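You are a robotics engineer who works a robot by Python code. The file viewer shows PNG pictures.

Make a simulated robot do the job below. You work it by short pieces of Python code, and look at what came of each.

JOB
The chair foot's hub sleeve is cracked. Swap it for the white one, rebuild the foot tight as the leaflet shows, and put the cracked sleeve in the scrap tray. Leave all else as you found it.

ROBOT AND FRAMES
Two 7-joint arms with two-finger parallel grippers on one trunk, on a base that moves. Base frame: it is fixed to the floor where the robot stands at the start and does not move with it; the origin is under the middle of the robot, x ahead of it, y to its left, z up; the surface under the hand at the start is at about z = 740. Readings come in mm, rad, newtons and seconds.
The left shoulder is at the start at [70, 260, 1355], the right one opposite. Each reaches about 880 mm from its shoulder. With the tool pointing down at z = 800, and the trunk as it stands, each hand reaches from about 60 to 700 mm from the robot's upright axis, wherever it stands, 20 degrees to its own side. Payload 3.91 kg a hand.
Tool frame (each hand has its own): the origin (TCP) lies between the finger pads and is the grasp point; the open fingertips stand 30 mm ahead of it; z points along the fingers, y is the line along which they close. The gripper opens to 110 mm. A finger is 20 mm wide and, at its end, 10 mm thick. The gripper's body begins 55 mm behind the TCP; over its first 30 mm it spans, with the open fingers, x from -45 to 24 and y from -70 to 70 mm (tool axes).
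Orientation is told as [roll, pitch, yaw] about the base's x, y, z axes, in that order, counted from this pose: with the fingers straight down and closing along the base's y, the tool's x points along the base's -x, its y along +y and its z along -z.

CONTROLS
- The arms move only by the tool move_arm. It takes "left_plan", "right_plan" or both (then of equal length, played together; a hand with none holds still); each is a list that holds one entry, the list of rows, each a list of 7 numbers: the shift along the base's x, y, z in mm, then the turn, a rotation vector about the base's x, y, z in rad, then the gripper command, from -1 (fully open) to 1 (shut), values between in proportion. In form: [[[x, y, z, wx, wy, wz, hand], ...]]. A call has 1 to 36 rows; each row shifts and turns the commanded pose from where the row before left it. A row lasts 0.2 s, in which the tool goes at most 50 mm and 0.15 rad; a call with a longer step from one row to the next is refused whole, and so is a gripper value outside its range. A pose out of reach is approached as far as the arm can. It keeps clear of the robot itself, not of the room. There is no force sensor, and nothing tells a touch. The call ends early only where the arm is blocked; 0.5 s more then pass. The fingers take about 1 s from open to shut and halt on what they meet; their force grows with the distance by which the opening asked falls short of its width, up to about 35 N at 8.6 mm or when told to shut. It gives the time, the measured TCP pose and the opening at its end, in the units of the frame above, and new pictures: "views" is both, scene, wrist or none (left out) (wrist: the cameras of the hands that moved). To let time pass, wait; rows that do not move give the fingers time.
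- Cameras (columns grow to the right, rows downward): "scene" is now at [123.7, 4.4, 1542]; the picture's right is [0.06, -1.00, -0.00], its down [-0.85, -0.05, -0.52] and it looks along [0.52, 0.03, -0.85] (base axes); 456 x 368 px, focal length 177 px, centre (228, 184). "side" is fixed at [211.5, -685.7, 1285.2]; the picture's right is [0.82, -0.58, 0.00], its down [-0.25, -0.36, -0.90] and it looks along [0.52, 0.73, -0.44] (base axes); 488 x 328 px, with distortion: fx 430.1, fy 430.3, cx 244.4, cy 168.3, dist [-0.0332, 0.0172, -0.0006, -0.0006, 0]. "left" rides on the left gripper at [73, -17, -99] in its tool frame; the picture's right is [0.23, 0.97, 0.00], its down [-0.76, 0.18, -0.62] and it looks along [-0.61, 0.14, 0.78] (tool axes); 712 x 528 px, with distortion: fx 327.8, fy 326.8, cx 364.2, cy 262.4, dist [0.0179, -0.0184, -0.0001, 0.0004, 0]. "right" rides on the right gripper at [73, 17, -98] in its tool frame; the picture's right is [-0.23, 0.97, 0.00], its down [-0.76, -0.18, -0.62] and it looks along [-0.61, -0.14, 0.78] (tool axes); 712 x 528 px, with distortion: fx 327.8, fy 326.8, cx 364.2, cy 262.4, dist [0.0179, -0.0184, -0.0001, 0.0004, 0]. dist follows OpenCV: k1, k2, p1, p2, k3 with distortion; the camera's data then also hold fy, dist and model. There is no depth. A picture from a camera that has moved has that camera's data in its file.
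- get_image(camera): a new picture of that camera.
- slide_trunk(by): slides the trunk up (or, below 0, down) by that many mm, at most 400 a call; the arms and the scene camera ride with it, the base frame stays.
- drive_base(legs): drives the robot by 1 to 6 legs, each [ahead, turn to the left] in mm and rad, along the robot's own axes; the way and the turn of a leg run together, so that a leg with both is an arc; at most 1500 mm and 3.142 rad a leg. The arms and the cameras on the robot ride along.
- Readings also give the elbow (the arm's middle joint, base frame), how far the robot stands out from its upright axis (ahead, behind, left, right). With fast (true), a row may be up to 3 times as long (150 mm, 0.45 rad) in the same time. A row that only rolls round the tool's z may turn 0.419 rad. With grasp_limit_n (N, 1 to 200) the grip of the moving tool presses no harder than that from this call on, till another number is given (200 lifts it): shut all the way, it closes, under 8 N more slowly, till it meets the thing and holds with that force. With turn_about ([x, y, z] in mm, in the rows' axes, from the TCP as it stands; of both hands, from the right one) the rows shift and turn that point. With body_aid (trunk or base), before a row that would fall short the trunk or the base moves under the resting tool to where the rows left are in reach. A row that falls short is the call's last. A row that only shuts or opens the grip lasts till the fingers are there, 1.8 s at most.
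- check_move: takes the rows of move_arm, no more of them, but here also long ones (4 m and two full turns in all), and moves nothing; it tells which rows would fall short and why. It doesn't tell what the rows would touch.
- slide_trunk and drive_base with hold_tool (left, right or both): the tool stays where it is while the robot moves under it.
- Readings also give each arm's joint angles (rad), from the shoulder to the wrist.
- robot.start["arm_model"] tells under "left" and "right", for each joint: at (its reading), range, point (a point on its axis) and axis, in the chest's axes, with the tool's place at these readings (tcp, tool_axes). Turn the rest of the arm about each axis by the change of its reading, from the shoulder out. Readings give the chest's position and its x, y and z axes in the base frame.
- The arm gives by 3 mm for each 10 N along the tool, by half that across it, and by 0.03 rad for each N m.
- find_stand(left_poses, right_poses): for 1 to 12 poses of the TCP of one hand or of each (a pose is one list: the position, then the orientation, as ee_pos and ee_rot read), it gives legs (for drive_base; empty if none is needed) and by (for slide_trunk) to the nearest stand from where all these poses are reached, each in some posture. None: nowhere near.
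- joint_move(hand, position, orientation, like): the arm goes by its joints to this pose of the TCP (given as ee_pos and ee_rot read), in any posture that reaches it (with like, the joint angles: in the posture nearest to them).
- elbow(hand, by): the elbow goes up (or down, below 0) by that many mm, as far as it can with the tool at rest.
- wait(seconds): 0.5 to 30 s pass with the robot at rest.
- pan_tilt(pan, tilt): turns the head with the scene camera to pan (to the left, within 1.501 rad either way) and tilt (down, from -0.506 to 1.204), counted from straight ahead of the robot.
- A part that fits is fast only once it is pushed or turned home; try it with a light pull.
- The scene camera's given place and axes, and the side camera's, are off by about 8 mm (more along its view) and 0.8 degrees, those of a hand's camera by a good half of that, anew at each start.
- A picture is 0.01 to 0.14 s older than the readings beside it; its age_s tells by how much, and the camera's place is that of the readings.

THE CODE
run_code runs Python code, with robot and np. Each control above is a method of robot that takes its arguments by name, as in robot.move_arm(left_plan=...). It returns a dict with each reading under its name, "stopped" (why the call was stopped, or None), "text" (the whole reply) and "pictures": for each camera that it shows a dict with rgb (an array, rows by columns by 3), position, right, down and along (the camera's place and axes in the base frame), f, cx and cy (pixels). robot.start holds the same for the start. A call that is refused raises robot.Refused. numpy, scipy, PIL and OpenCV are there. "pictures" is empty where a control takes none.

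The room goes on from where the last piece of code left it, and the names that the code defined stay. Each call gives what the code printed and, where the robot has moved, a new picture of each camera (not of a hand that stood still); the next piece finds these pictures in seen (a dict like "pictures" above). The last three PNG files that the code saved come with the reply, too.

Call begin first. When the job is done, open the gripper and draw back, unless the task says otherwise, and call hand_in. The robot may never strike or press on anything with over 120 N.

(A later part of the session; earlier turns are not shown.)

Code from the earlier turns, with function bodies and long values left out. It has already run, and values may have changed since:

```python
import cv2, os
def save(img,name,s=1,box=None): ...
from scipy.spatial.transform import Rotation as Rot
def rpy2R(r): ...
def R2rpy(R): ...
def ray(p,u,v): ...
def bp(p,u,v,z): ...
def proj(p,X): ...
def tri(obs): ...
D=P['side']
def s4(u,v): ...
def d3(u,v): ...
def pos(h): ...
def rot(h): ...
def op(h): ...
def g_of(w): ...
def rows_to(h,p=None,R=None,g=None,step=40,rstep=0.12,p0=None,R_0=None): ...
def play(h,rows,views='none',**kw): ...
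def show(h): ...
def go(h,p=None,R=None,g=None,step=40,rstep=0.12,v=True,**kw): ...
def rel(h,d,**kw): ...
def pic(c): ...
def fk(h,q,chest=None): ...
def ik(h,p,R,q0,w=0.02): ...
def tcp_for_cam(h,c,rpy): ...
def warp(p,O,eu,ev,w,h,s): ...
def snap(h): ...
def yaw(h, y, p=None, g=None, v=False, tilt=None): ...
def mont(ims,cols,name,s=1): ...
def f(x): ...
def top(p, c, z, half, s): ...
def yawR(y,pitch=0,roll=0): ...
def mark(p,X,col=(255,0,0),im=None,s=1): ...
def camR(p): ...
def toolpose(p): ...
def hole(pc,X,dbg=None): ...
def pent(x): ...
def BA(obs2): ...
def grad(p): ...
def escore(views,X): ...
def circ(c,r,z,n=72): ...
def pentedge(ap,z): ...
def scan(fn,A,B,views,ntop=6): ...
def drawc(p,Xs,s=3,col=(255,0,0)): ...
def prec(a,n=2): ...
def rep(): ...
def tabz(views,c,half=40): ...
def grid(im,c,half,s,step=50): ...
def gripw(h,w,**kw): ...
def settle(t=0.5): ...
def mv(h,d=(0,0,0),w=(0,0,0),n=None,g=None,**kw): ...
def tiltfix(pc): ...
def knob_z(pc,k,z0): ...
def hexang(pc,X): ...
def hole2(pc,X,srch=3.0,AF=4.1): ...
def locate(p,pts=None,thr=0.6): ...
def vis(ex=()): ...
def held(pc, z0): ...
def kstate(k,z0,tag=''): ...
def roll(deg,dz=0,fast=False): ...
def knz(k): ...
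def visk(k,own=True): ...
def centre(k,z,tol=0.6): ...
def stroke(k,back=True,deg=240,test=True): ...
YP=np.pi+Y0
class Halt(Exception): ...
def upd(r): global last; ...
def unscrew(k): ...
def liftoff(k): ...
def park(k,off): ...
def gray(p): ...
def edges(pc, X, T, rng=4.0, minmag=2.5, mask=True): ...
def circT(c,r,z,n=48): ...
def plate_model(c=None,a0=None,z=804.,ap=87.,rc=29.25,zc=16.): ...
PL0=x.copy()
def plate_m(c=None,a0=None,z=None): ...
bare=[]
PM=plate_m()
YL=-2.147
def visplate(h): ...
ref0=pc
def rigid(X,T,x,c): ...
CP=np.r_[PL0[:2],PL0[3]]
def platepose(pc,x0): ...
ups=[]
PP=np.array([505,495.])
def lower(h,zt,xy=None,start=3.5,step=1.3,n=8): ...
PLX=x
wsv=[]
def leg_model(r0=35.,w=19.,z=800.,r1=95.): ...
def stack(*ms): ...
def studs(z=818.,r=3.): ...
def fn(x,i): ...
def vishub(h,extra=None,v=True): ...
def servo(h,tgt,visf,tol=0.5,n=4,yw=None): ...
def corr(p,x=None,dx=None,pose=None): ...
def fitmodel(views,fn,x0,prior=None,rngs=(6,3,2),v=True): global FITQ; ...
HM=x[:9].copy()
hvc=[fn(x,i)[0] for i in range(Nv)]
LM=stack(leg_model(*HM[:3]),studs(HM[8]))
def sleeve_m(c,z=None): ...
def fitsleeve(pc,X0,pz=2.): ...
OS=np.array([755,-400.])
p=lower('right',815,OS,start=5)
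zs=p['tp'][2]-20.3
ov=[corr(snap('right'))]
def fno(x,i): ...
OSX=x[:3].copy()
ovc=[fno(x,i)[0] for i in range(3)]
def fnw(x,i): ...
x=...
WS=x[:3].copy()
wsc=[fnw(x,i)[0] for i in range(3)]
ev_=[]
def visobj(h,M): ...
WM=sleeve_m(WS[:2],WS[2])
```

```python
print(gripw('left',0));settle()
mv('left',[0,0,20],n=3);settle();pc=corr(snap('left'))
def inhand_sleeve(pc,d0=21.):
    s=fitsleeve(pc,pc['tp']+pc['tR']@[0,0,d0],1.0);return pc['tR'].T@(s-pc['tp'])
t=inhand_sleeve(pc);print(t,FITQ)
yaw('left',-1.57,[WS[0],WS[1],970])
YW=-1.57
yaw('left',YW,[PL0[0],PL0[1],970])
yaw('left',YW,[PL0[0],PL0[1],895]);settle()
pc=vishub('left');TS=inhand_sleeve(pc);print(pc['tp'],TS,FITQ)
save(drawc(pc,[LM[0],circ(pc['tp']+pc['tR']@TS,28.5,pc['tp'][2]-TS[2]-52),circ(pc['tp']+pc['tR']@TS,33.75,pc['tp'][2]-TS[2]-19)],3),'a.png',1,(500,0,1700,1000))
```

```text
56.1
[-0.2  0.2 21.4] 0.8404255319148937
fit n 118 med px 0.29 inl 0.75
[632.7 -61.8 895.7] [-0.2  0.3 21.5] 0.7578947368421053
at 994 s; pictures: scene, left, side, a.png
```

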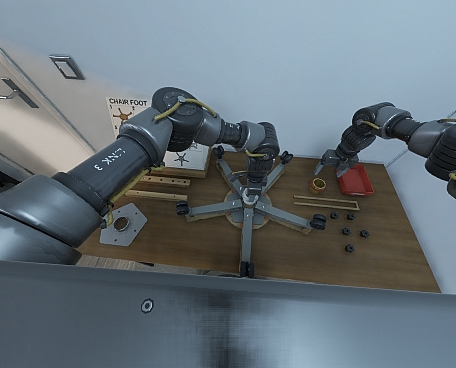

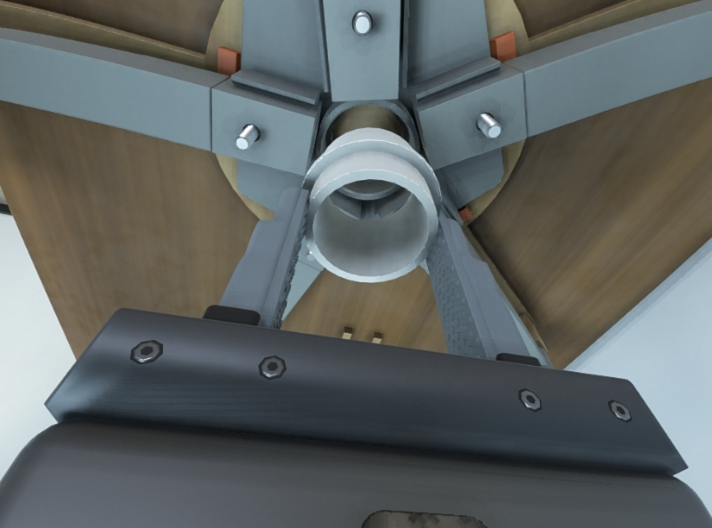

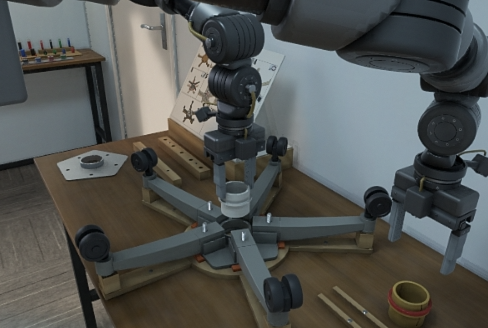

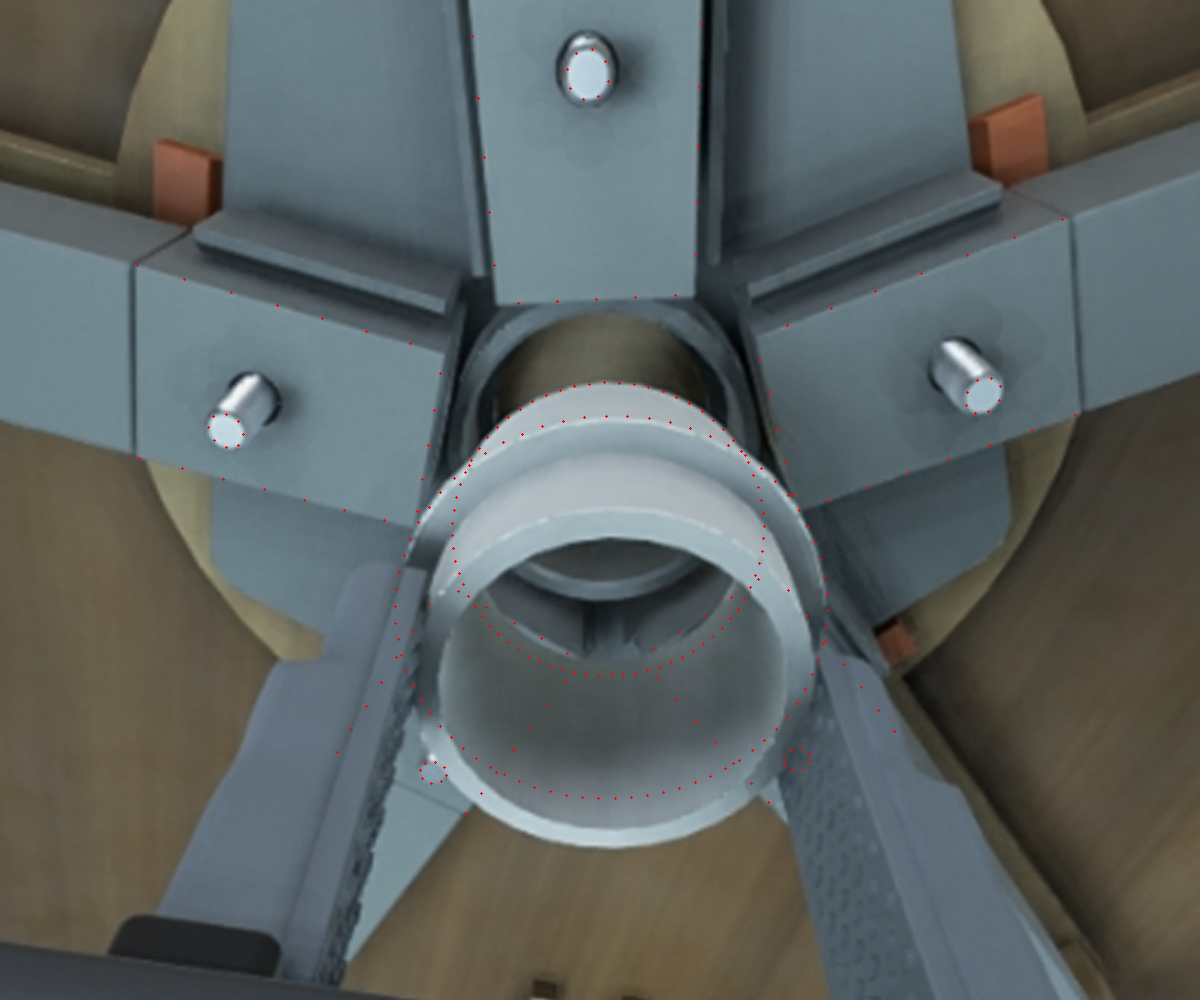

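```python
def descend(h,xy,z_list,visf,lim=1.8,gain=0.7):
    pc=visf();zc=pc['tp'][2]
    for z in z_list:
        e=(np.array(xy)-pc['tp'][:2])*gain
        if np.linalg.norm(e)<0.25: e=e*0
        mv(h,[e[0],e[1],z-zc],n=2);zc=z;settle();pc=visf()
        print('  cmd %.1f'%z,prec(pc['tp']-np.r_[xy,0]),prec(R2rpy(pc['tR']),3),'q %.2f'%FITQ,op(h))
        if pc['tp'][2]-z>lim: print('  held up');break
    return pc
xy=PL0[:2]-(pc['tR']@TS)[:2]
vl=lambda:vishub('left',v=False)
pc=servo('left',[*xy,858],vl,tol=0.4)
pc=descend('left',xy,[855.5,853,850,846,841,836,833.5,832,830.5],vl)
print(inhand_sleeve(pc))
```

```text
e [-0.68, 0.35, -37.77] w [-0.0014, -0.0008, -0.0]
  e [0.15, -0.52, 0.67] w [-0.0019, -0.0009, -0.0]
  e [0.88, -0.32, -0.1] w [-0.0025, -0.0002, -0.0]
  e [-0.38, 0.84, -0.64] w [-0.0013, -0.0013, -0.0]
  cmd 855.5 [-0.4, -0.18, 854.44] [-0.001, 0.001, -1.567] q 0.76 56.1
  cmd 853.0 [-0.46, -0.48, 852.25] [-0.001, 0.002, -1.566] q 0.77 56.1
  cmd 850.0 [0.75, 0.28, 849.48] [-0.001, 0.003, -1.566] q 0.71 56.1
  cmd 846.0 [-0.12, -0.09, 845.56] [0.0, 0.001, -1.566] q 0.72 56.1
  cmd 841.0 [-0.02, 0.2, 840.68] [-0.002, 0.002, -1.566] q 0.77 56.1
  cmd 836.0 [-0.24, 0.5, 836.15] [-0.001, 0.001, -1.566] q 0.75 56.1
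  cmd 833.5 [-0.61, 0.06, 833.71] [0.0, 0.002, -1.566] q 0.71 56.1
  cmd 832.0 [0.14, -0.27, 832.3] [-0.002, 0.003, -1.567] q 0.73 56.1
  cmd 830.5 [0.19, -0.3, 832.3] [-0.002, 0.003, -1.566] q 0.75 56.1
  held up
[ 0.1  0.1 21.1]
at 1010 s; pictures: scene, left, side
```

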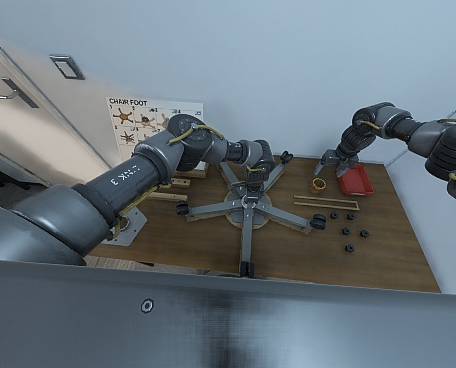

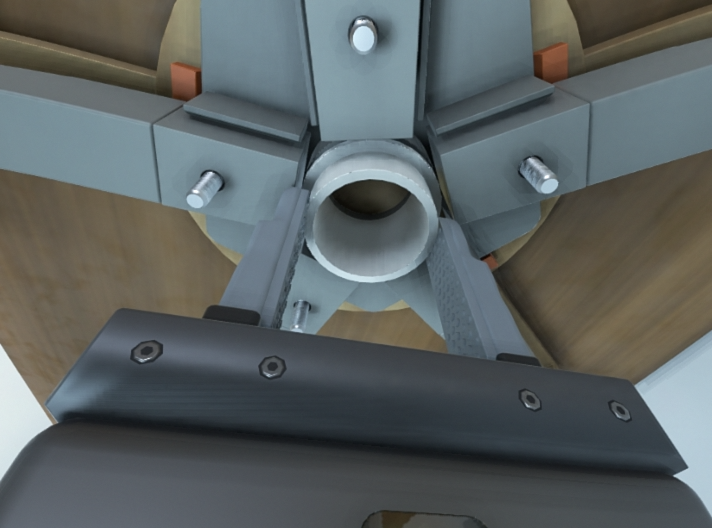

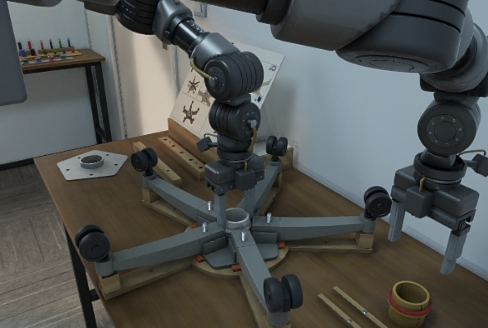

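```python
mv('left',[0,0,1.5]);gripw('left',61);gripw('left',76);mv('left',[0,0,30]);settle()
pc=vishub('left');NS=fitsleeve(pc,np.r_[HM[3:6]]);print('new sleeve',NS,FITQ)
yaw('left',YW,[632,-62,970]);yaw('left',YL,[520,420,970])
OM=sleeve_m(OSX[:2],OSX[2])
yaw('right',YP,[OSX[0],OSX[1],835],g=g_of(86))
pc=servo('right',[OSX[0],OSX[1],OSX[2]-18.5+30],lambda:visobj('right',OM),tol=0.5)
save(drawc(pc,[OM[0],circ(OSX,34.6,OSX[2]-15),circ(OSX,34.6,OSX[2]-19)],4),'a.png',1,(900,400,2100,1300))
```

```text
fit n 128 med px 0.21 inl 0.90
new sleeve [632.5 -61.8 811.3] 0.9375
fit n 96 med px 0.17 inl 0.97
  e [1.16, 2.14, -33.6] w [0.002, 0.0022, 0.0]
fit n 96 med px 0.20 inl 0.89
  e [-1.11, -1.54, 0.08] w [0.0027, 0.0023, 0.0]
fit n 96 med px 0.23 inl 0.91
  e [0.65, 0.5, 0.24] w [0.0028, 0.0016, 0.0]
fit n 96 med px 0.22 inl 0.91
  e [0.54, 0.42, 0.21] w [0.0027, 0.0026, 0.0]
at 1022 s; pictures: scene, right, left, side, a.png
```

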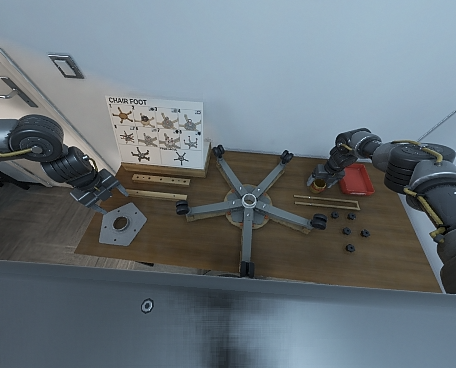

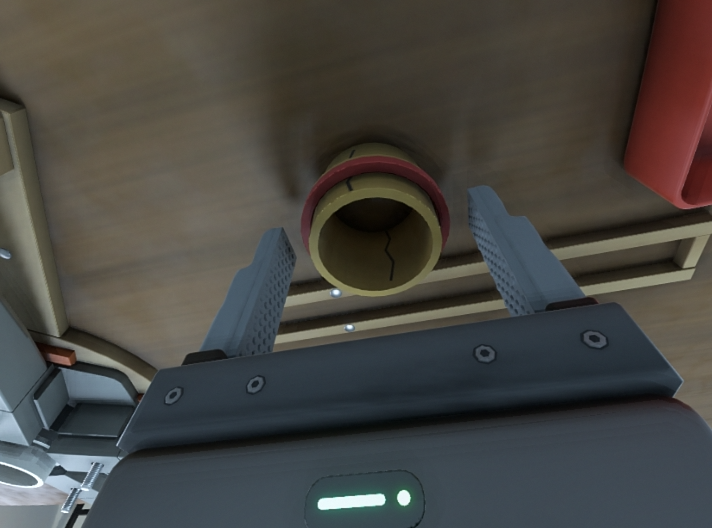

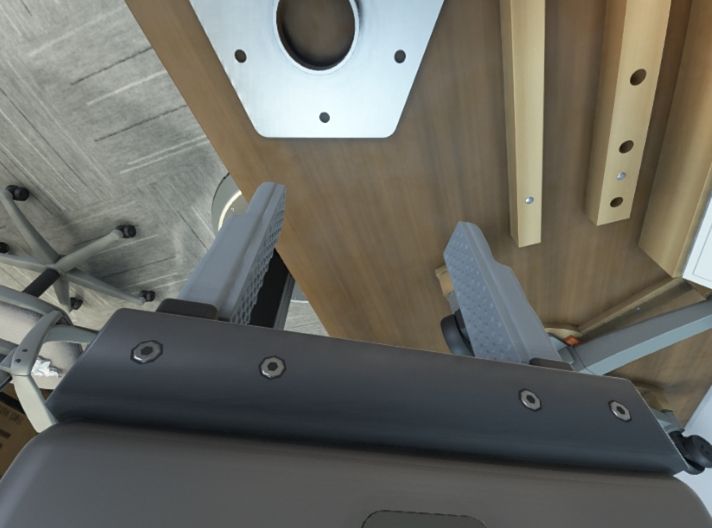

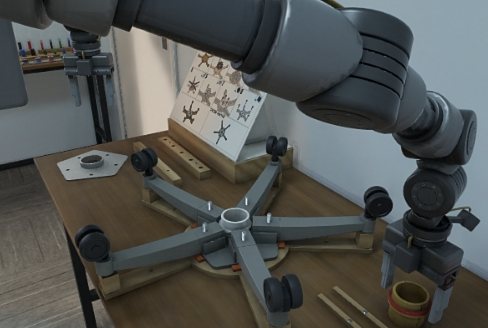

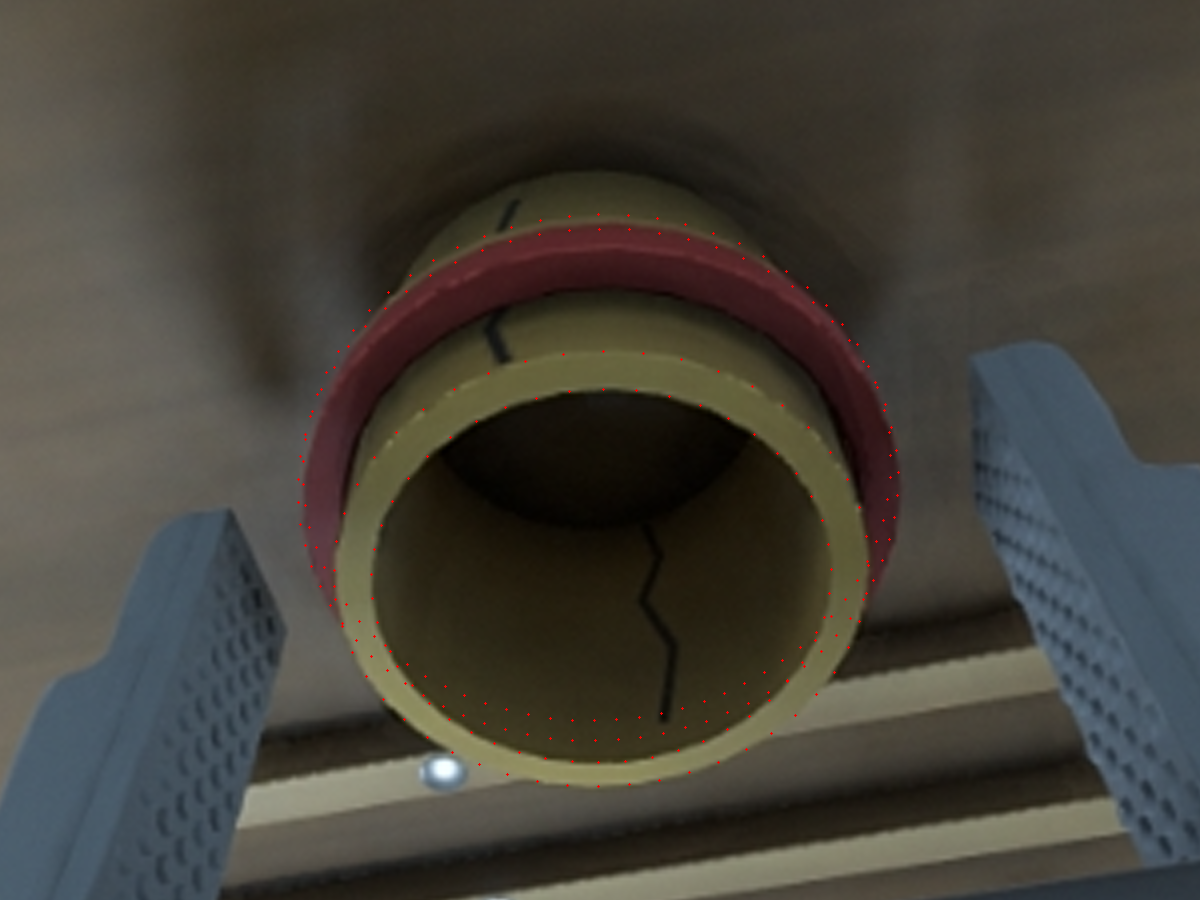

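```python
mv('right',[0.3,0.3,0.4]);gripw('right',74);settle()
print(gripw('right',0,grasp_limit_n=12));settle(1);print(op('right'))
pc=visobj('right',OM);print(pc['tp']-OSX);ra=pc
mv('right',[0,0,4],n=2);settle();pc=corr(snap('right'));s=fitsleeve(pc,OSX+[0,0,2],3);print(pc['tp']-OSX,s-OSX,FITQ,op('right'))
mont([cv2.resize(v['rgb'][110:320,260:500],None,fx=3,fy=3,interpolation=cv2.INTER_CUBIC) for v in (ra,pc)],2,'a.png')
```

```text
68.2
68.2
fit n 96 med px 0.22 inl 0.92
[ 0.  -0.2 11.4]
[-0.  -1.3 15.2] [-0.3 -1.2 -0.3] 0.9166666666666666 68.2
at 1027 s; pictures: scene, right, side, a.png
```

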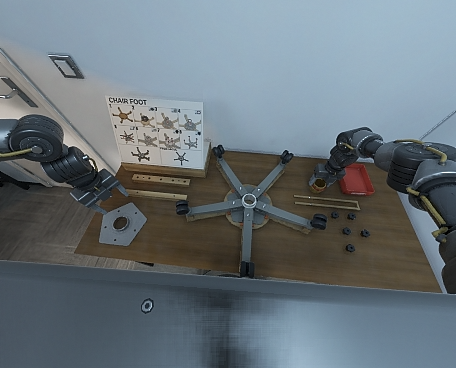

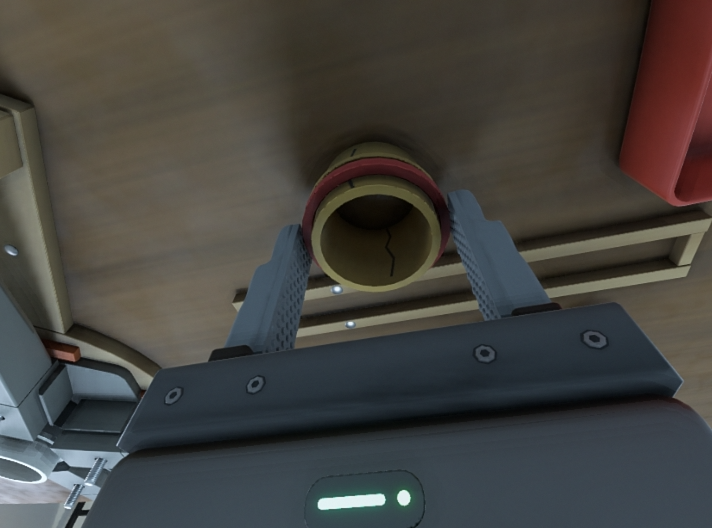

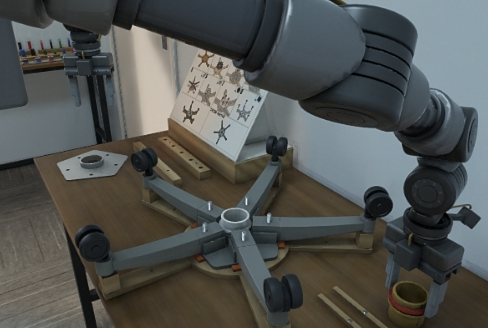

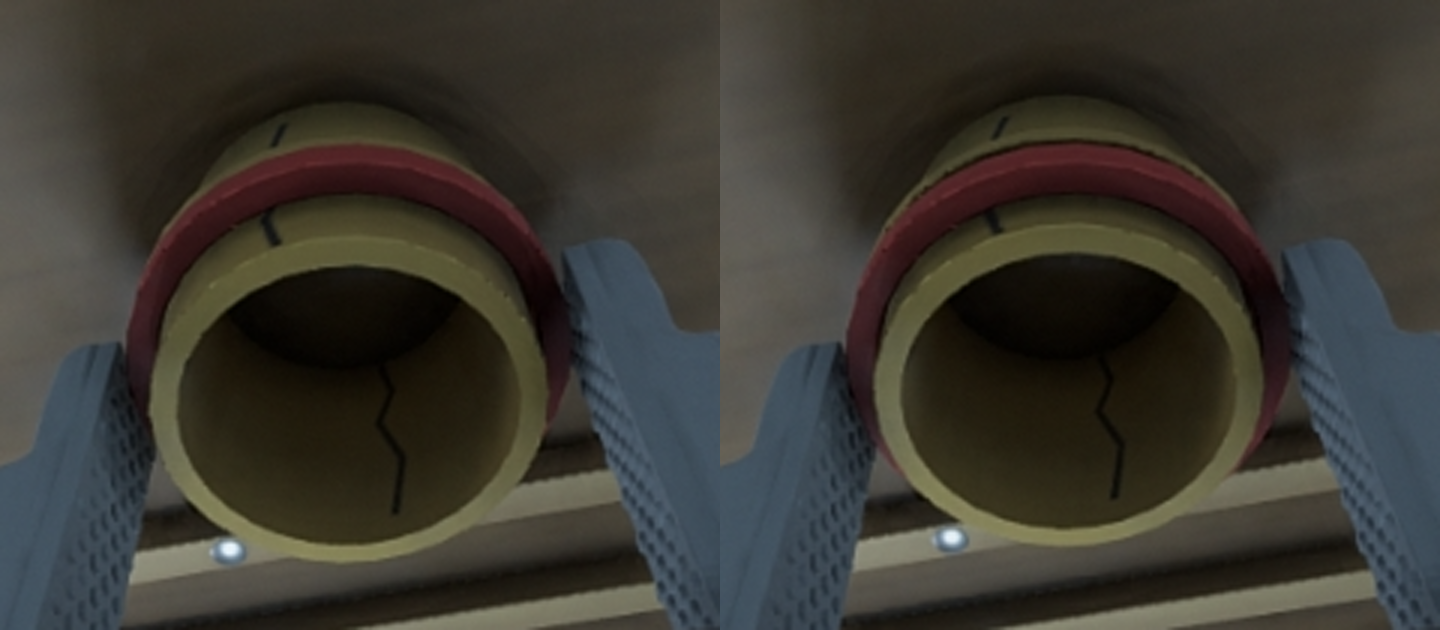

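```python
mv('right',[0,0,8],n=4);mv('right',[0,0,12],n=4);mv('right',[0,0,30],n=4);settle();pc=corr(snap('right'));print(op('right'),fitsleeve(pc,OSX),FITQ)
def ring_m(pc,x):
    # x: centre of the top face in tool axes (3), tilt about tool x,y (mrad), r_in, r_out
    X,T=stack(circT([0,0],x[5],0,60),circT([0,0],x[6],0,60))
    keep=np.abs(X[:,1])<np.hypot(X[:,0],X[:,1])*0.93
    Rl=Rot.from_rotvec([x[3]/1000,x[4]/1000,0]).as_matrix()
    # far-side inner edge and near-side outer edge show two edges; keep all, robust loss sorts them
    return (X[keep]@Rl.T+x[:3])@pc['tR'].T+pc['tp'],T[keep]@Rl.T@pc['tR'].T
def inhand_ring(pc,x0=None):
    x0=np.array([0,0,26.4,0,0,29.3,34.2]) if x0 is None else x0
    return fitmodel([pc],lambda x,i:(pc,*ring_m(pc,x)),x0,np.array([1.5,.5,1,10,30,.7,.3]),rngs=(3,2,1.5))
RX=inhand_ring(pc);print(prec(RX))
save(drawc(pc,[ring_m(pc,RX)[0]],4,(0,255,0)),'a.png',1,(1000,450,2000,1300))
```

```text
68.2 [ 753.4 -399.8  791.5] 0.8977272727272727
fit n 85 med px 0.33 inl 0.61
[-0.22, 0.12, 26.76, -4.08, 43.39, 28.41, 34.21]
at 1031 s; pictures: scene, right, side, a.png
```

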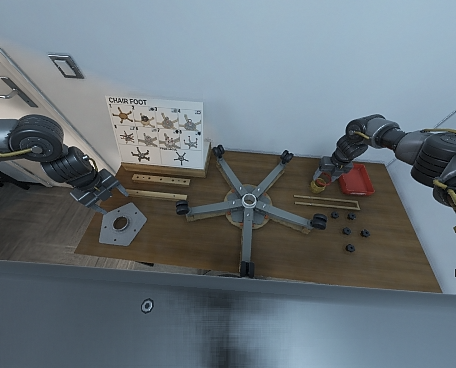

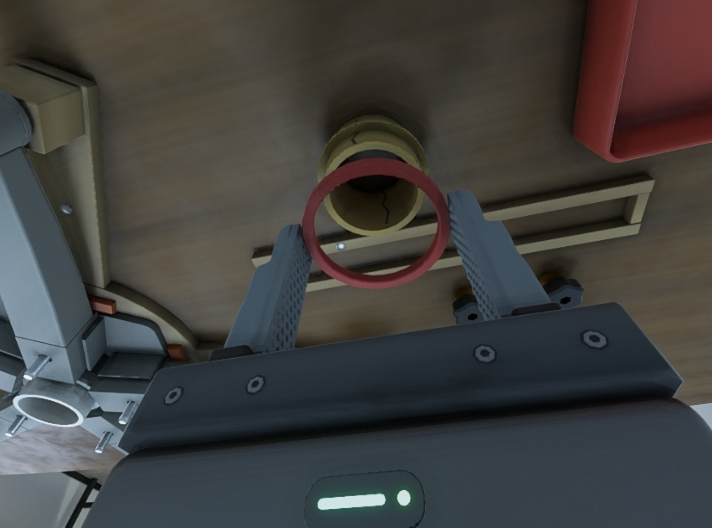

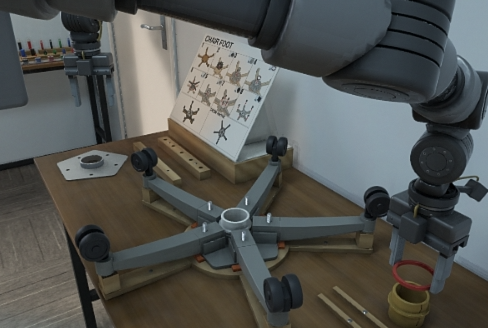

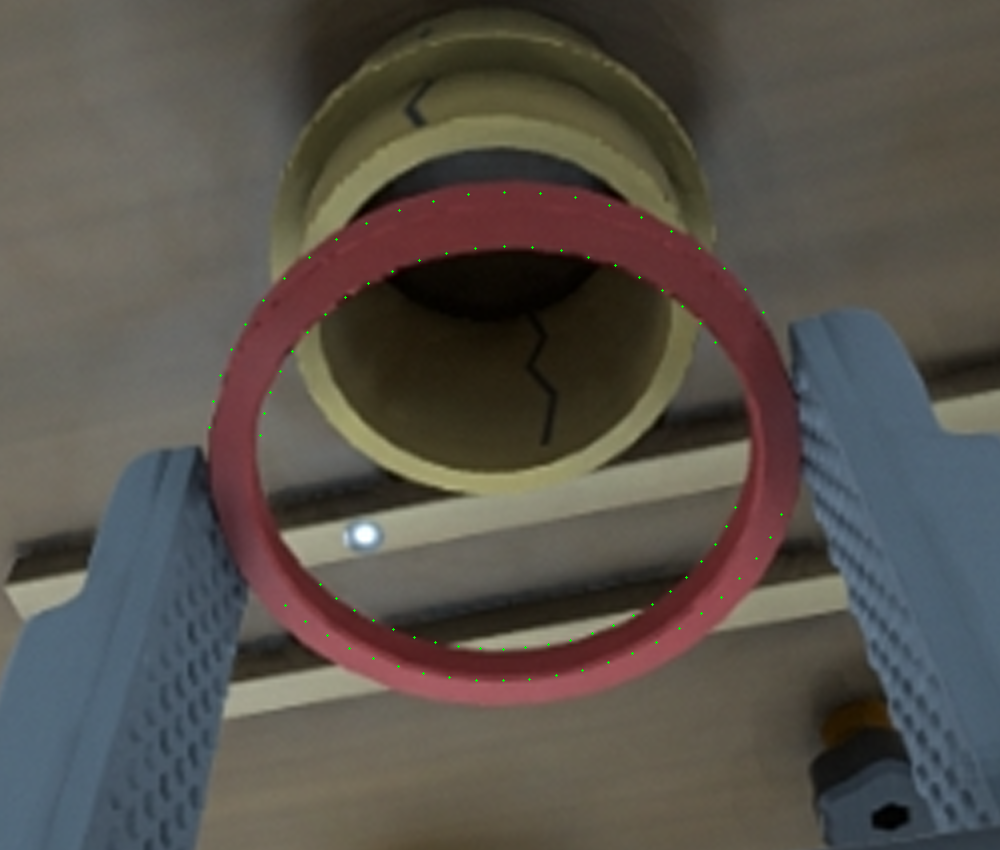

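```python
def ring_m(pc,x):
    cam=pc['tR'].T@(pc['position']-pc['tp']);Xs=[];Ts=[]
    for r,sg in ((x[5],-1),(x[6],1)):
        X,T=circT([0,0],r,0,60)
        facing=sg*((cam[:2]-X[:,:2])*X[:,:2]).sum(1)>0
        X[:,2]=np.where(facing,x[7],0)
        keep=(np.abs(X[:,1])<r*0.93)|(sg<0)
        Xs.append(X[keep]);Ts.append(T[keep])
    X=np.vstack(Xs);T=np.vstack(Ts)
    Rl=Rot.from_rotvec([x[3]/1000,x[4]/1000,0]).as_matrix()
    return (X@Rl.T+x[:3])@pc['tR'].T+pc['tp'],T@Rl.T@pc['tR'].T
def inhand_ring(pc,x0):
    return fitmodel([pc],lambda x,i:(pc,*ring_m(pc,x)),x0,np.array([1.5,.5,1,10,30,.7,.3,.7]),rngs=(3,2,1.5))
try:
    RX=inhand_ring(pc,np.array([-.5,0,26.2,0,0,29.2,34.2,4]));print(prec(RX))
except Exception as e: print(e)
yaw('right',YP,[*OS,950])
yaw('right',YP,[632,-62,950])
yaw('right',YP,[632,-62,865]);settle()
vr=lambda:vishub('right',v=False)
pc=vr();print(pc['tp'],FITQ);RX2=inhand_ring(pc,RX);print(prec(RX2))
save(drawc(pc,[ring_m(pc,RX2)[0],LM[0]],4,(0,255,0)),'a.png',1,(800,200,2200,1300))
```

```text
fit n 106 med px 0.17 inl 0.97
[-1.44, -0.08, 25.38, 4.27, -13.6, 29.33, 34.31, 5.26]
[633.7 -60.9 865.7] 0.743801652892562
fit n 106 med px 0.18 inl 0.96
[-1.52, -0.12, 25.3, 4.17, -10.98, 29.49, 34.29, 5.58]
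at 1036 s; pictures: scene, right, side, a.png
```

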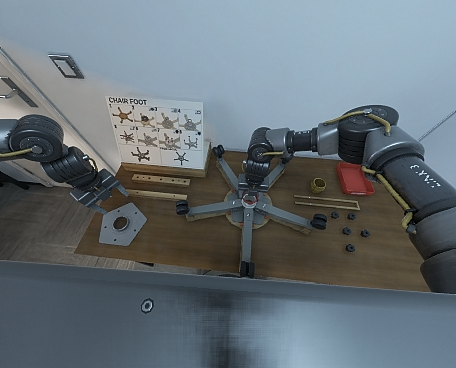

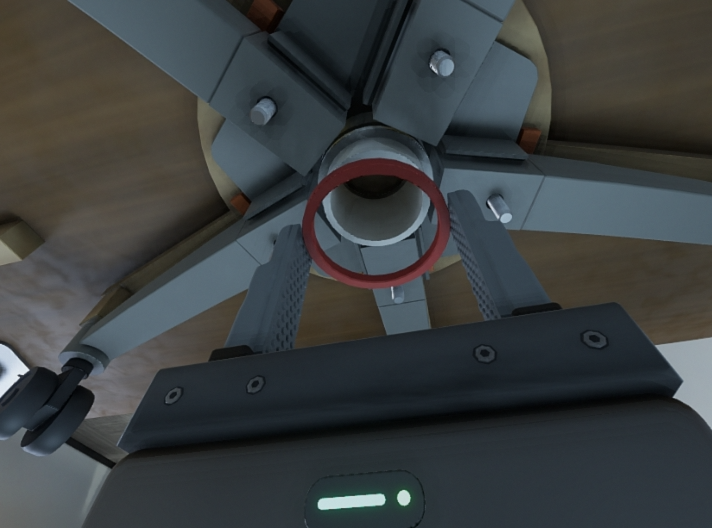

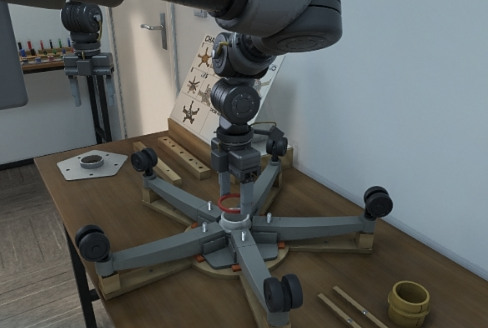

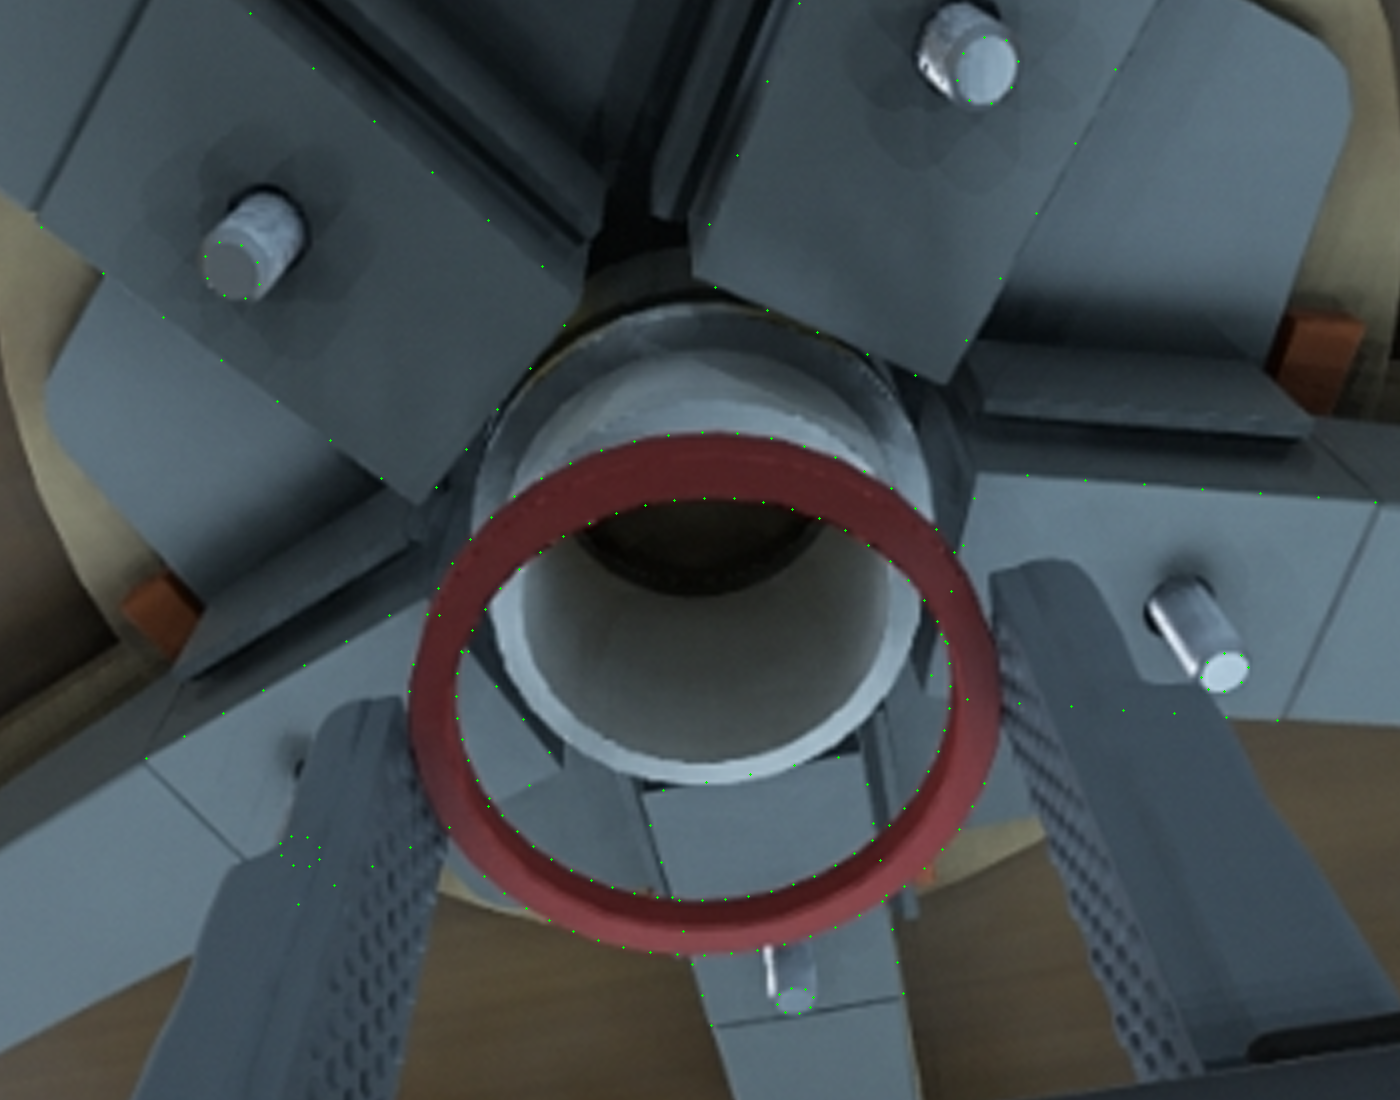

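```python
xy=NS[:2]-(pc['tR']@[-1.0,-0.1,0])[:2];print(xy)
pc=servo('right',[*xy,845],vr,tol=0.45,n=5)
pc=descend('right',xy,[843,841,839,836],vr,lim=1.3)
RX3=inhand_ring(pc,RX);print(prec(RX3))
save(pc['rgb'],'a.png',4,(250,100,510,330))
```

```text
[633.5 -62. ]
  e [-0.17, -1.06, -20.77] w [-0.0003, -0.0014, -0.0]
  e [-0.03, -0.17, -0.44] w [-0.0023, -0.0024, -0.0]
  e [-0.01, -0.17, -0.74] w [-0.0022, -0.002, -0.0]
  e [-0.24, -0.39, 0.27] w [-0.0017, -0.0012, -0.0]
  e [0.54, 0.52, -0.43] w [-0.0019, -0.0027, -0.0]
  cmd 843.0 [-0.25, -0.23, 843.02] [-0.002, -0.002, 3.098] q 0.67 68.2
  cmd 841.0 [-0.01, -0.12, 841.18] [-0.001, -0.001, 3.098] q 0.68 68.2
  cmd 839.0 [0.33, -0.71, 838.9] [-0.002, -0.001, 3.098] q 0.63 68.2
  cmd 836.0 [0.11, 0.12, 835.94] [-0.001, -0.004, 3.099] q 0.66 68.2
fit n 99 med px 0.19 inl 0.83
[-1.71, 0.0, 25.6, 8.24, -10.98, 28.8, 34.29, 5.91]
at 1045 s; pictures: scene, right, side, a.png
```

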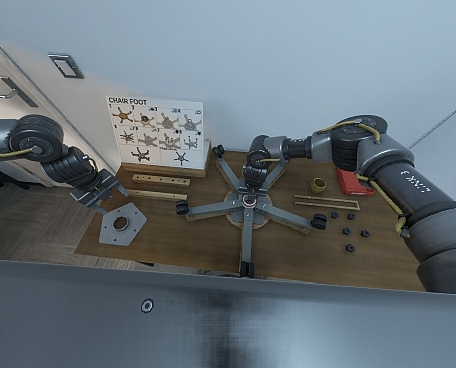

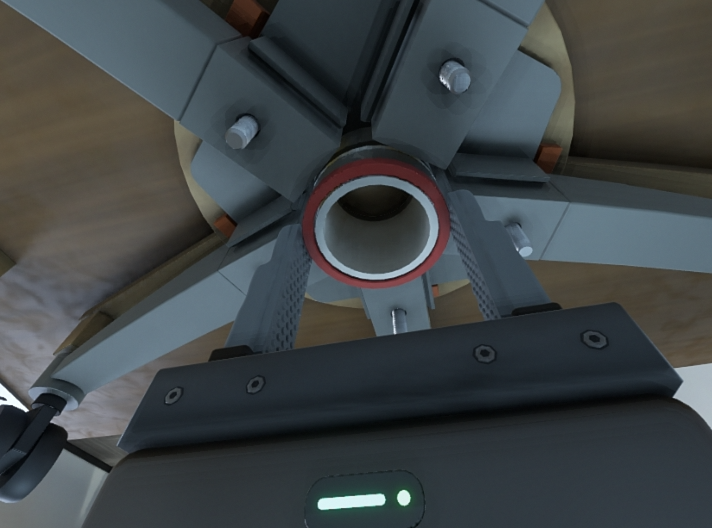

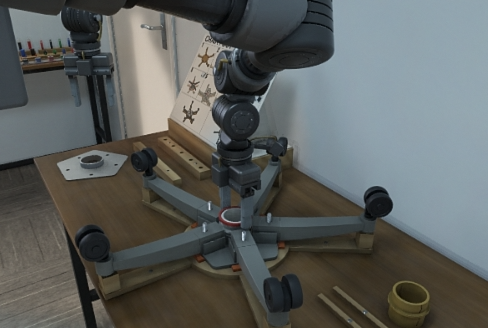

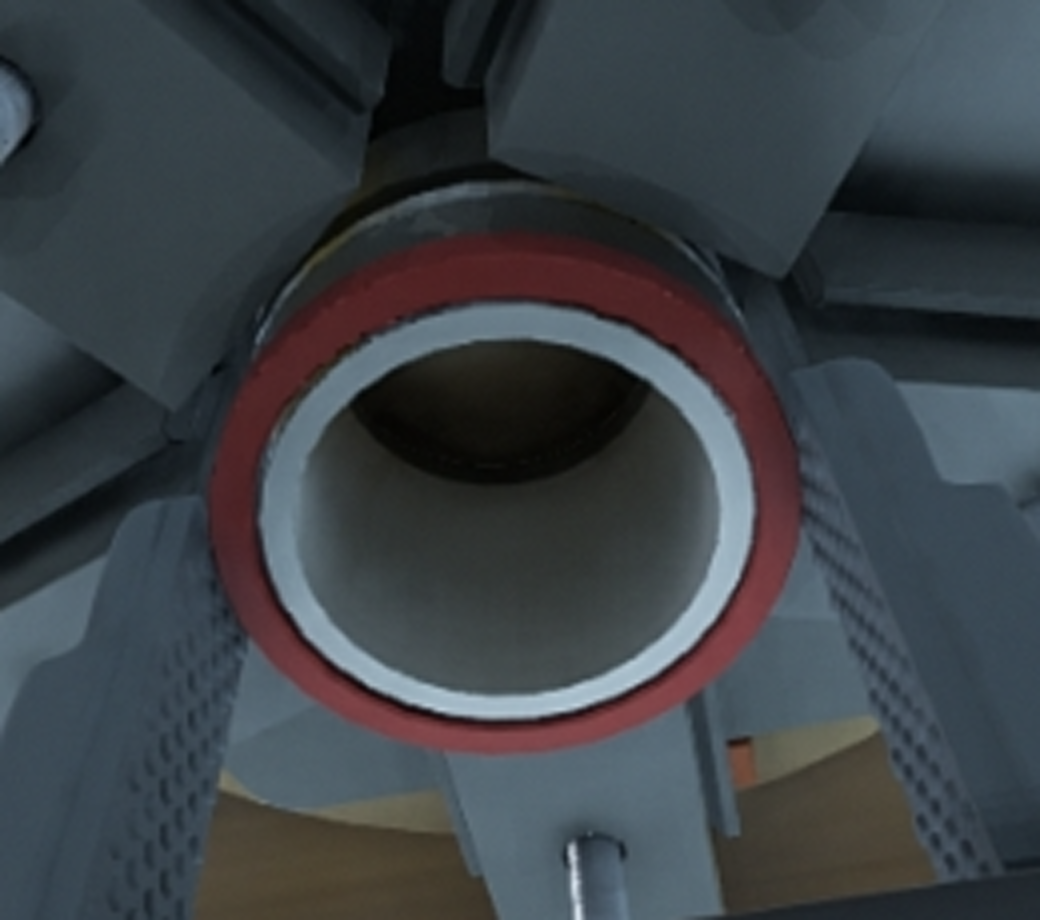

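```python
pc=descend('right',xy,[833,830.8],vr,lim=1.3)
gripw('right',76,grasp_limit_n=200);settle(1)
mv('right',[0,0,38],n=3)
rv=[]
for y in (2.5,5.0):
    yaw('right',y,[632,-62,870],g=-1);settle();rv.append(vr());print(fitsleeve(rv[-1],NS),FITQ)
print('new');scan(lambda r,z:circ(NS,r,z),np.arange(33,37,.25),np.arange(785,805,.5),rv,3)
print('old');scan(lambda r,z:circ(HM[3:5],r,z),np.arange(33,37,.25),np.arange(785,805,.5),[hvc[1],hvc[3]],3)
mont([top(v,PL0,797,50,6) for v in (rv[0],rv[1],hvc[1],hvc[3])],2,'a.png')
```

```text
cmd 833.0 [-0.51, 0.34, 832.77] [-0.002, -0.003, 3.098] q 0.69 68.2
  cmd 830.8 [-0.01, 0.45, 831.29] [-0.002, -0.002, 3.098] q 0.63 68.2
[632.6 -62.2 811.3] 0.9895833333333334
[632.6 -62.  811.2] 0.9791666666666666
new
   35.0 795.0 13.03
   36.0 799.5 12.88
   34.25 801.0 12.7
old
   34.75 795.5 11.38
   36.0 800.0 10.86
   33.0 803.5 8.87
at 1057 s; pictures: scene, right, side, a.png
```

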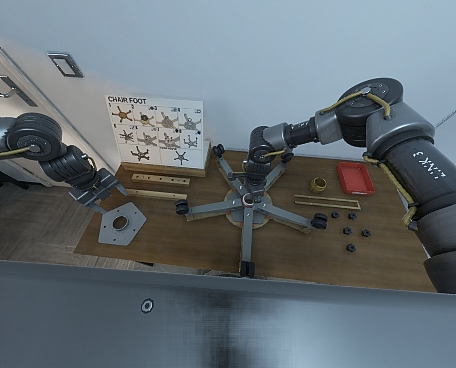

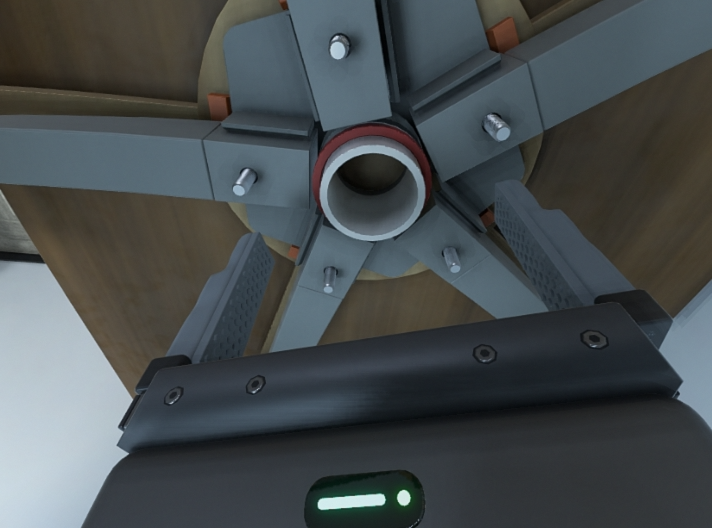

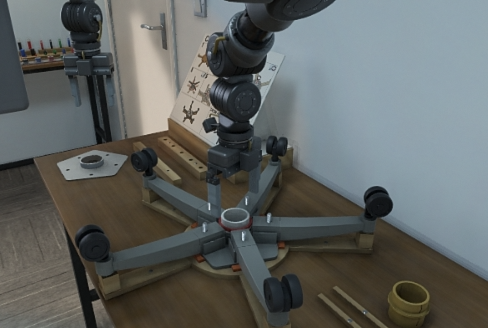

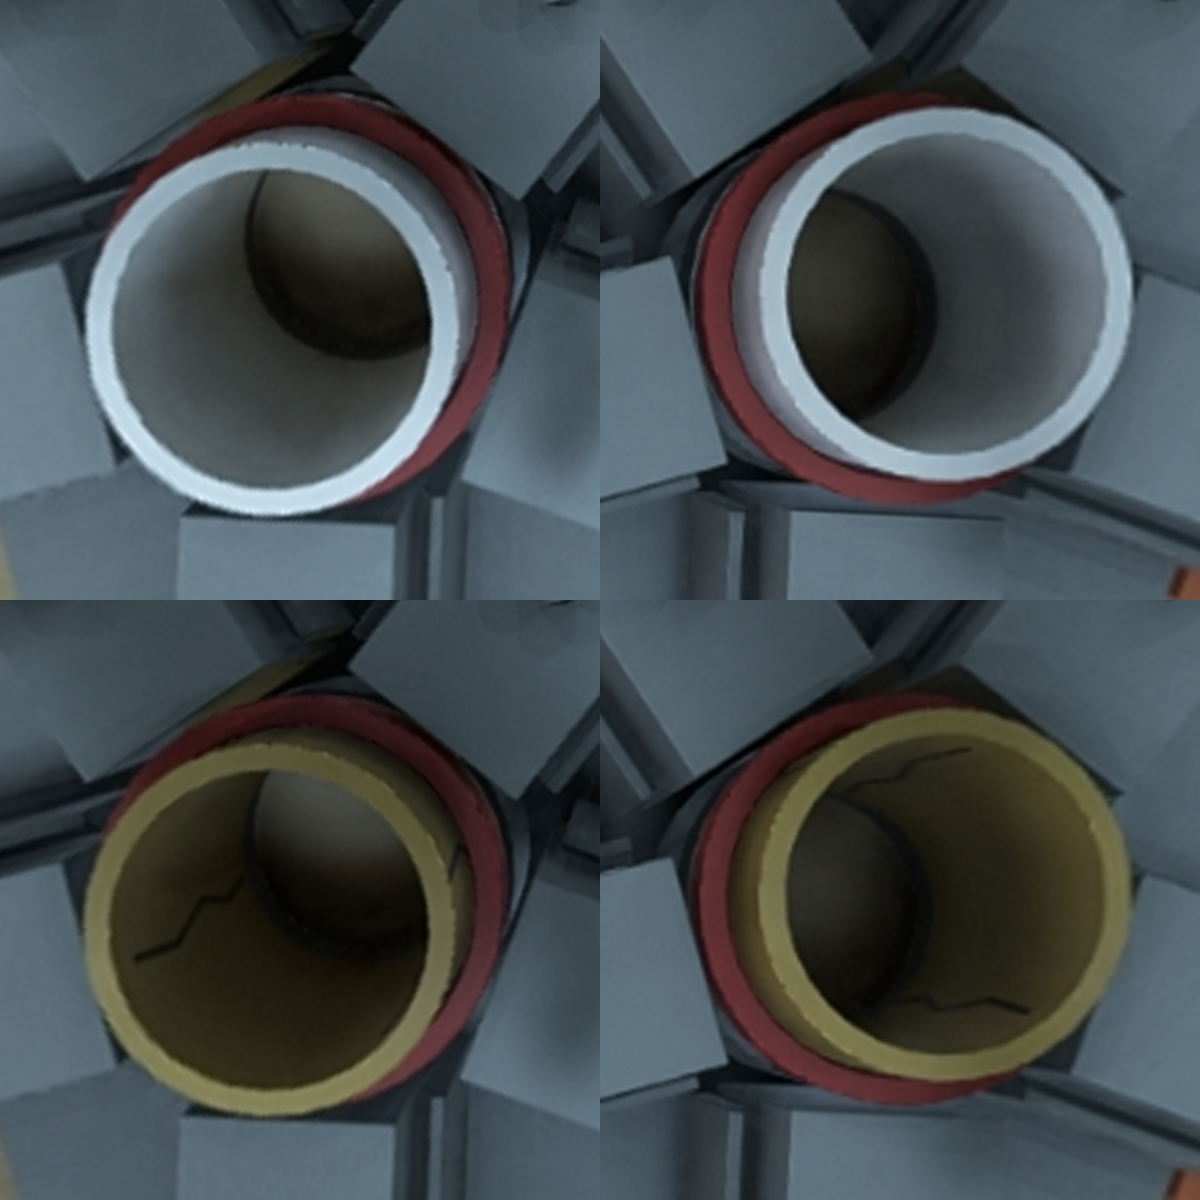

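```python
yaw('right',5.0,[632,-62,960]);yaw('right',YP,[560,-400,980])
def legout(w0,sw,z0,sz,da=np.zeros(5)):
    X=[];T=[]
    for k in range(5):
        a=PL0[2]+k*2*np.pi/5+da[k]/1000;u=np.array([np.cos(a),np.sin(a),0]);t=np.array([-u[1],u[0],0]);c=np.r_[PL0[:2],0]
        for sg in(-1,1):
            for rr in np.arange(102,200,8):
                X.append(c+rr*u+sg*(w0+sw*(rr-100)/100)*t+[0,0,z0+sz*(rr-100)/100]);T.append(u)
    return np.array(X),np.array(T)
vv=hvc+rv+ev_+bare
x=fitmodel(vv,lambda x,i:(vv[i],*legout(*x[:4],x[4:])),np.r_[17.5,-2,799,-1,np.zeros(5)],np.r_[1,3,2,5,np.full(5,3.)],rngs=(4,3,2));print(prec(x))
LO=legout(*x[:4],x[4:])
def visout(h):
    p=snap(h)
    dx=fitmodel([p],lambda x,i:(corr(p,None,x),*LO),np.zeros(6),np.array([1,1,.6,1.5,1.5,1.5]),rngs=(4,3,2),v=False)
    return corr(p,None,dx)
for u in [ref0]+ups:
    dx=fitmodel([u],lambda x,i:(corr(u,None,x),*LO),np.zeros(6),np.array([1,1,.6,1.5,1.5,1.5]),rngs=(4,3,2));print(corr(u,None,dx)['tp']-np.r_[PL0[:2],0],dx)
yaw('left',YL,[*PP,960],g=g_of(84));yaw('left',YL,[*PP,815]);settle()
pc=corr(snap('left'));PLX=platepose(pc,PLX);print(PLX)
PMp=rigid(*PM,PLX,CP)
pc=servo('left',CP+PLX[:3]+[0,0,32.5],lambda:visobj('left',PMp),yw=YL+PLX[5]/1000)
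print(gripw('left',0));settle()
mv('left',[0,0,15],n=3);settle();pc=corr(snap('left'))
def inhand_plate(pc):
    # plate pose (as a rigid move from its seated pose), starting from the first grip's relation
    dR=pc['tR']@ref0['tR'].T;c=pc['tp']+dR@(CP-ref0['tp'])
    return platepose(pc,np.r_[c-CP,Rot.from_matrix(dR).as_rotvec()*1000])
x=inhand_plate(pc);print(x,CP+x[:3]-pc['tp'],prec(R2rpy(pc['tR']),4))
```

```text
fit n 736 med px 0.31 inl 0.80
[17.37, -1.81, 798.75, 4.58, -2.49, -1.16, 0.55, -0.76, -0.8]
fit n 55 med px 0.28 inl 0.84
[ -0.3  -0.3 836. ] [-0.  -0.3 -0.7 -0.   0.   1. ]
fit n 54 med px 0.22 inl 0.91
[ -0.6  -0.2 839.9] [-1.   1.  -0.8 -0.3 -0.9 -1.8]
fit n 57 med px 0.24 inl 0.93
[  0.6   0.3 846. ] [-0.4  0.1 -0.4 -0.3 -0.8 -1.2]
fit n 53 med px 0.26 inl 0.91
[  0.5   0.5 851.9] [-0.5  0.5 -0.6 -0.3 -1.  -0.7]
fit n 47 med px 0.20 inl 0.91
[ -0.3   1.  862. ] [-0.1  0.3 -1.   0.2 -0.8 -1. ]
fit n 103 med px 0.11 inl 0.97
[-126.6  556.4  -60.1    0.     0.3   -0.5]
fit n 103 med px 0.10 inl 0.96
  e [-0.27, -1.81, -37.7] w [0.0, -0.0011, 0.0008]
fit n 88 med px 0.15 inl 0.94
  e [1.76, 0.76, -0.27] w [-0.0008, -0.0013, 0.0009]
fit n 87 med px 0.12 inl 0.94
  e [-0.28, -0.3, -0.18] w [-0.0005, -0.0009, 0.0006]
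63.8
fit n 87 med px 0.11 inl 0.98
[-127.1  555.2  -47.6   -0.9   -0.2   -1.3] [ -0.2  -0.8 -33.5] [0.0039, -0.0055, -2.1498]
at 1070 s; pictures: scene, right, left, side
```

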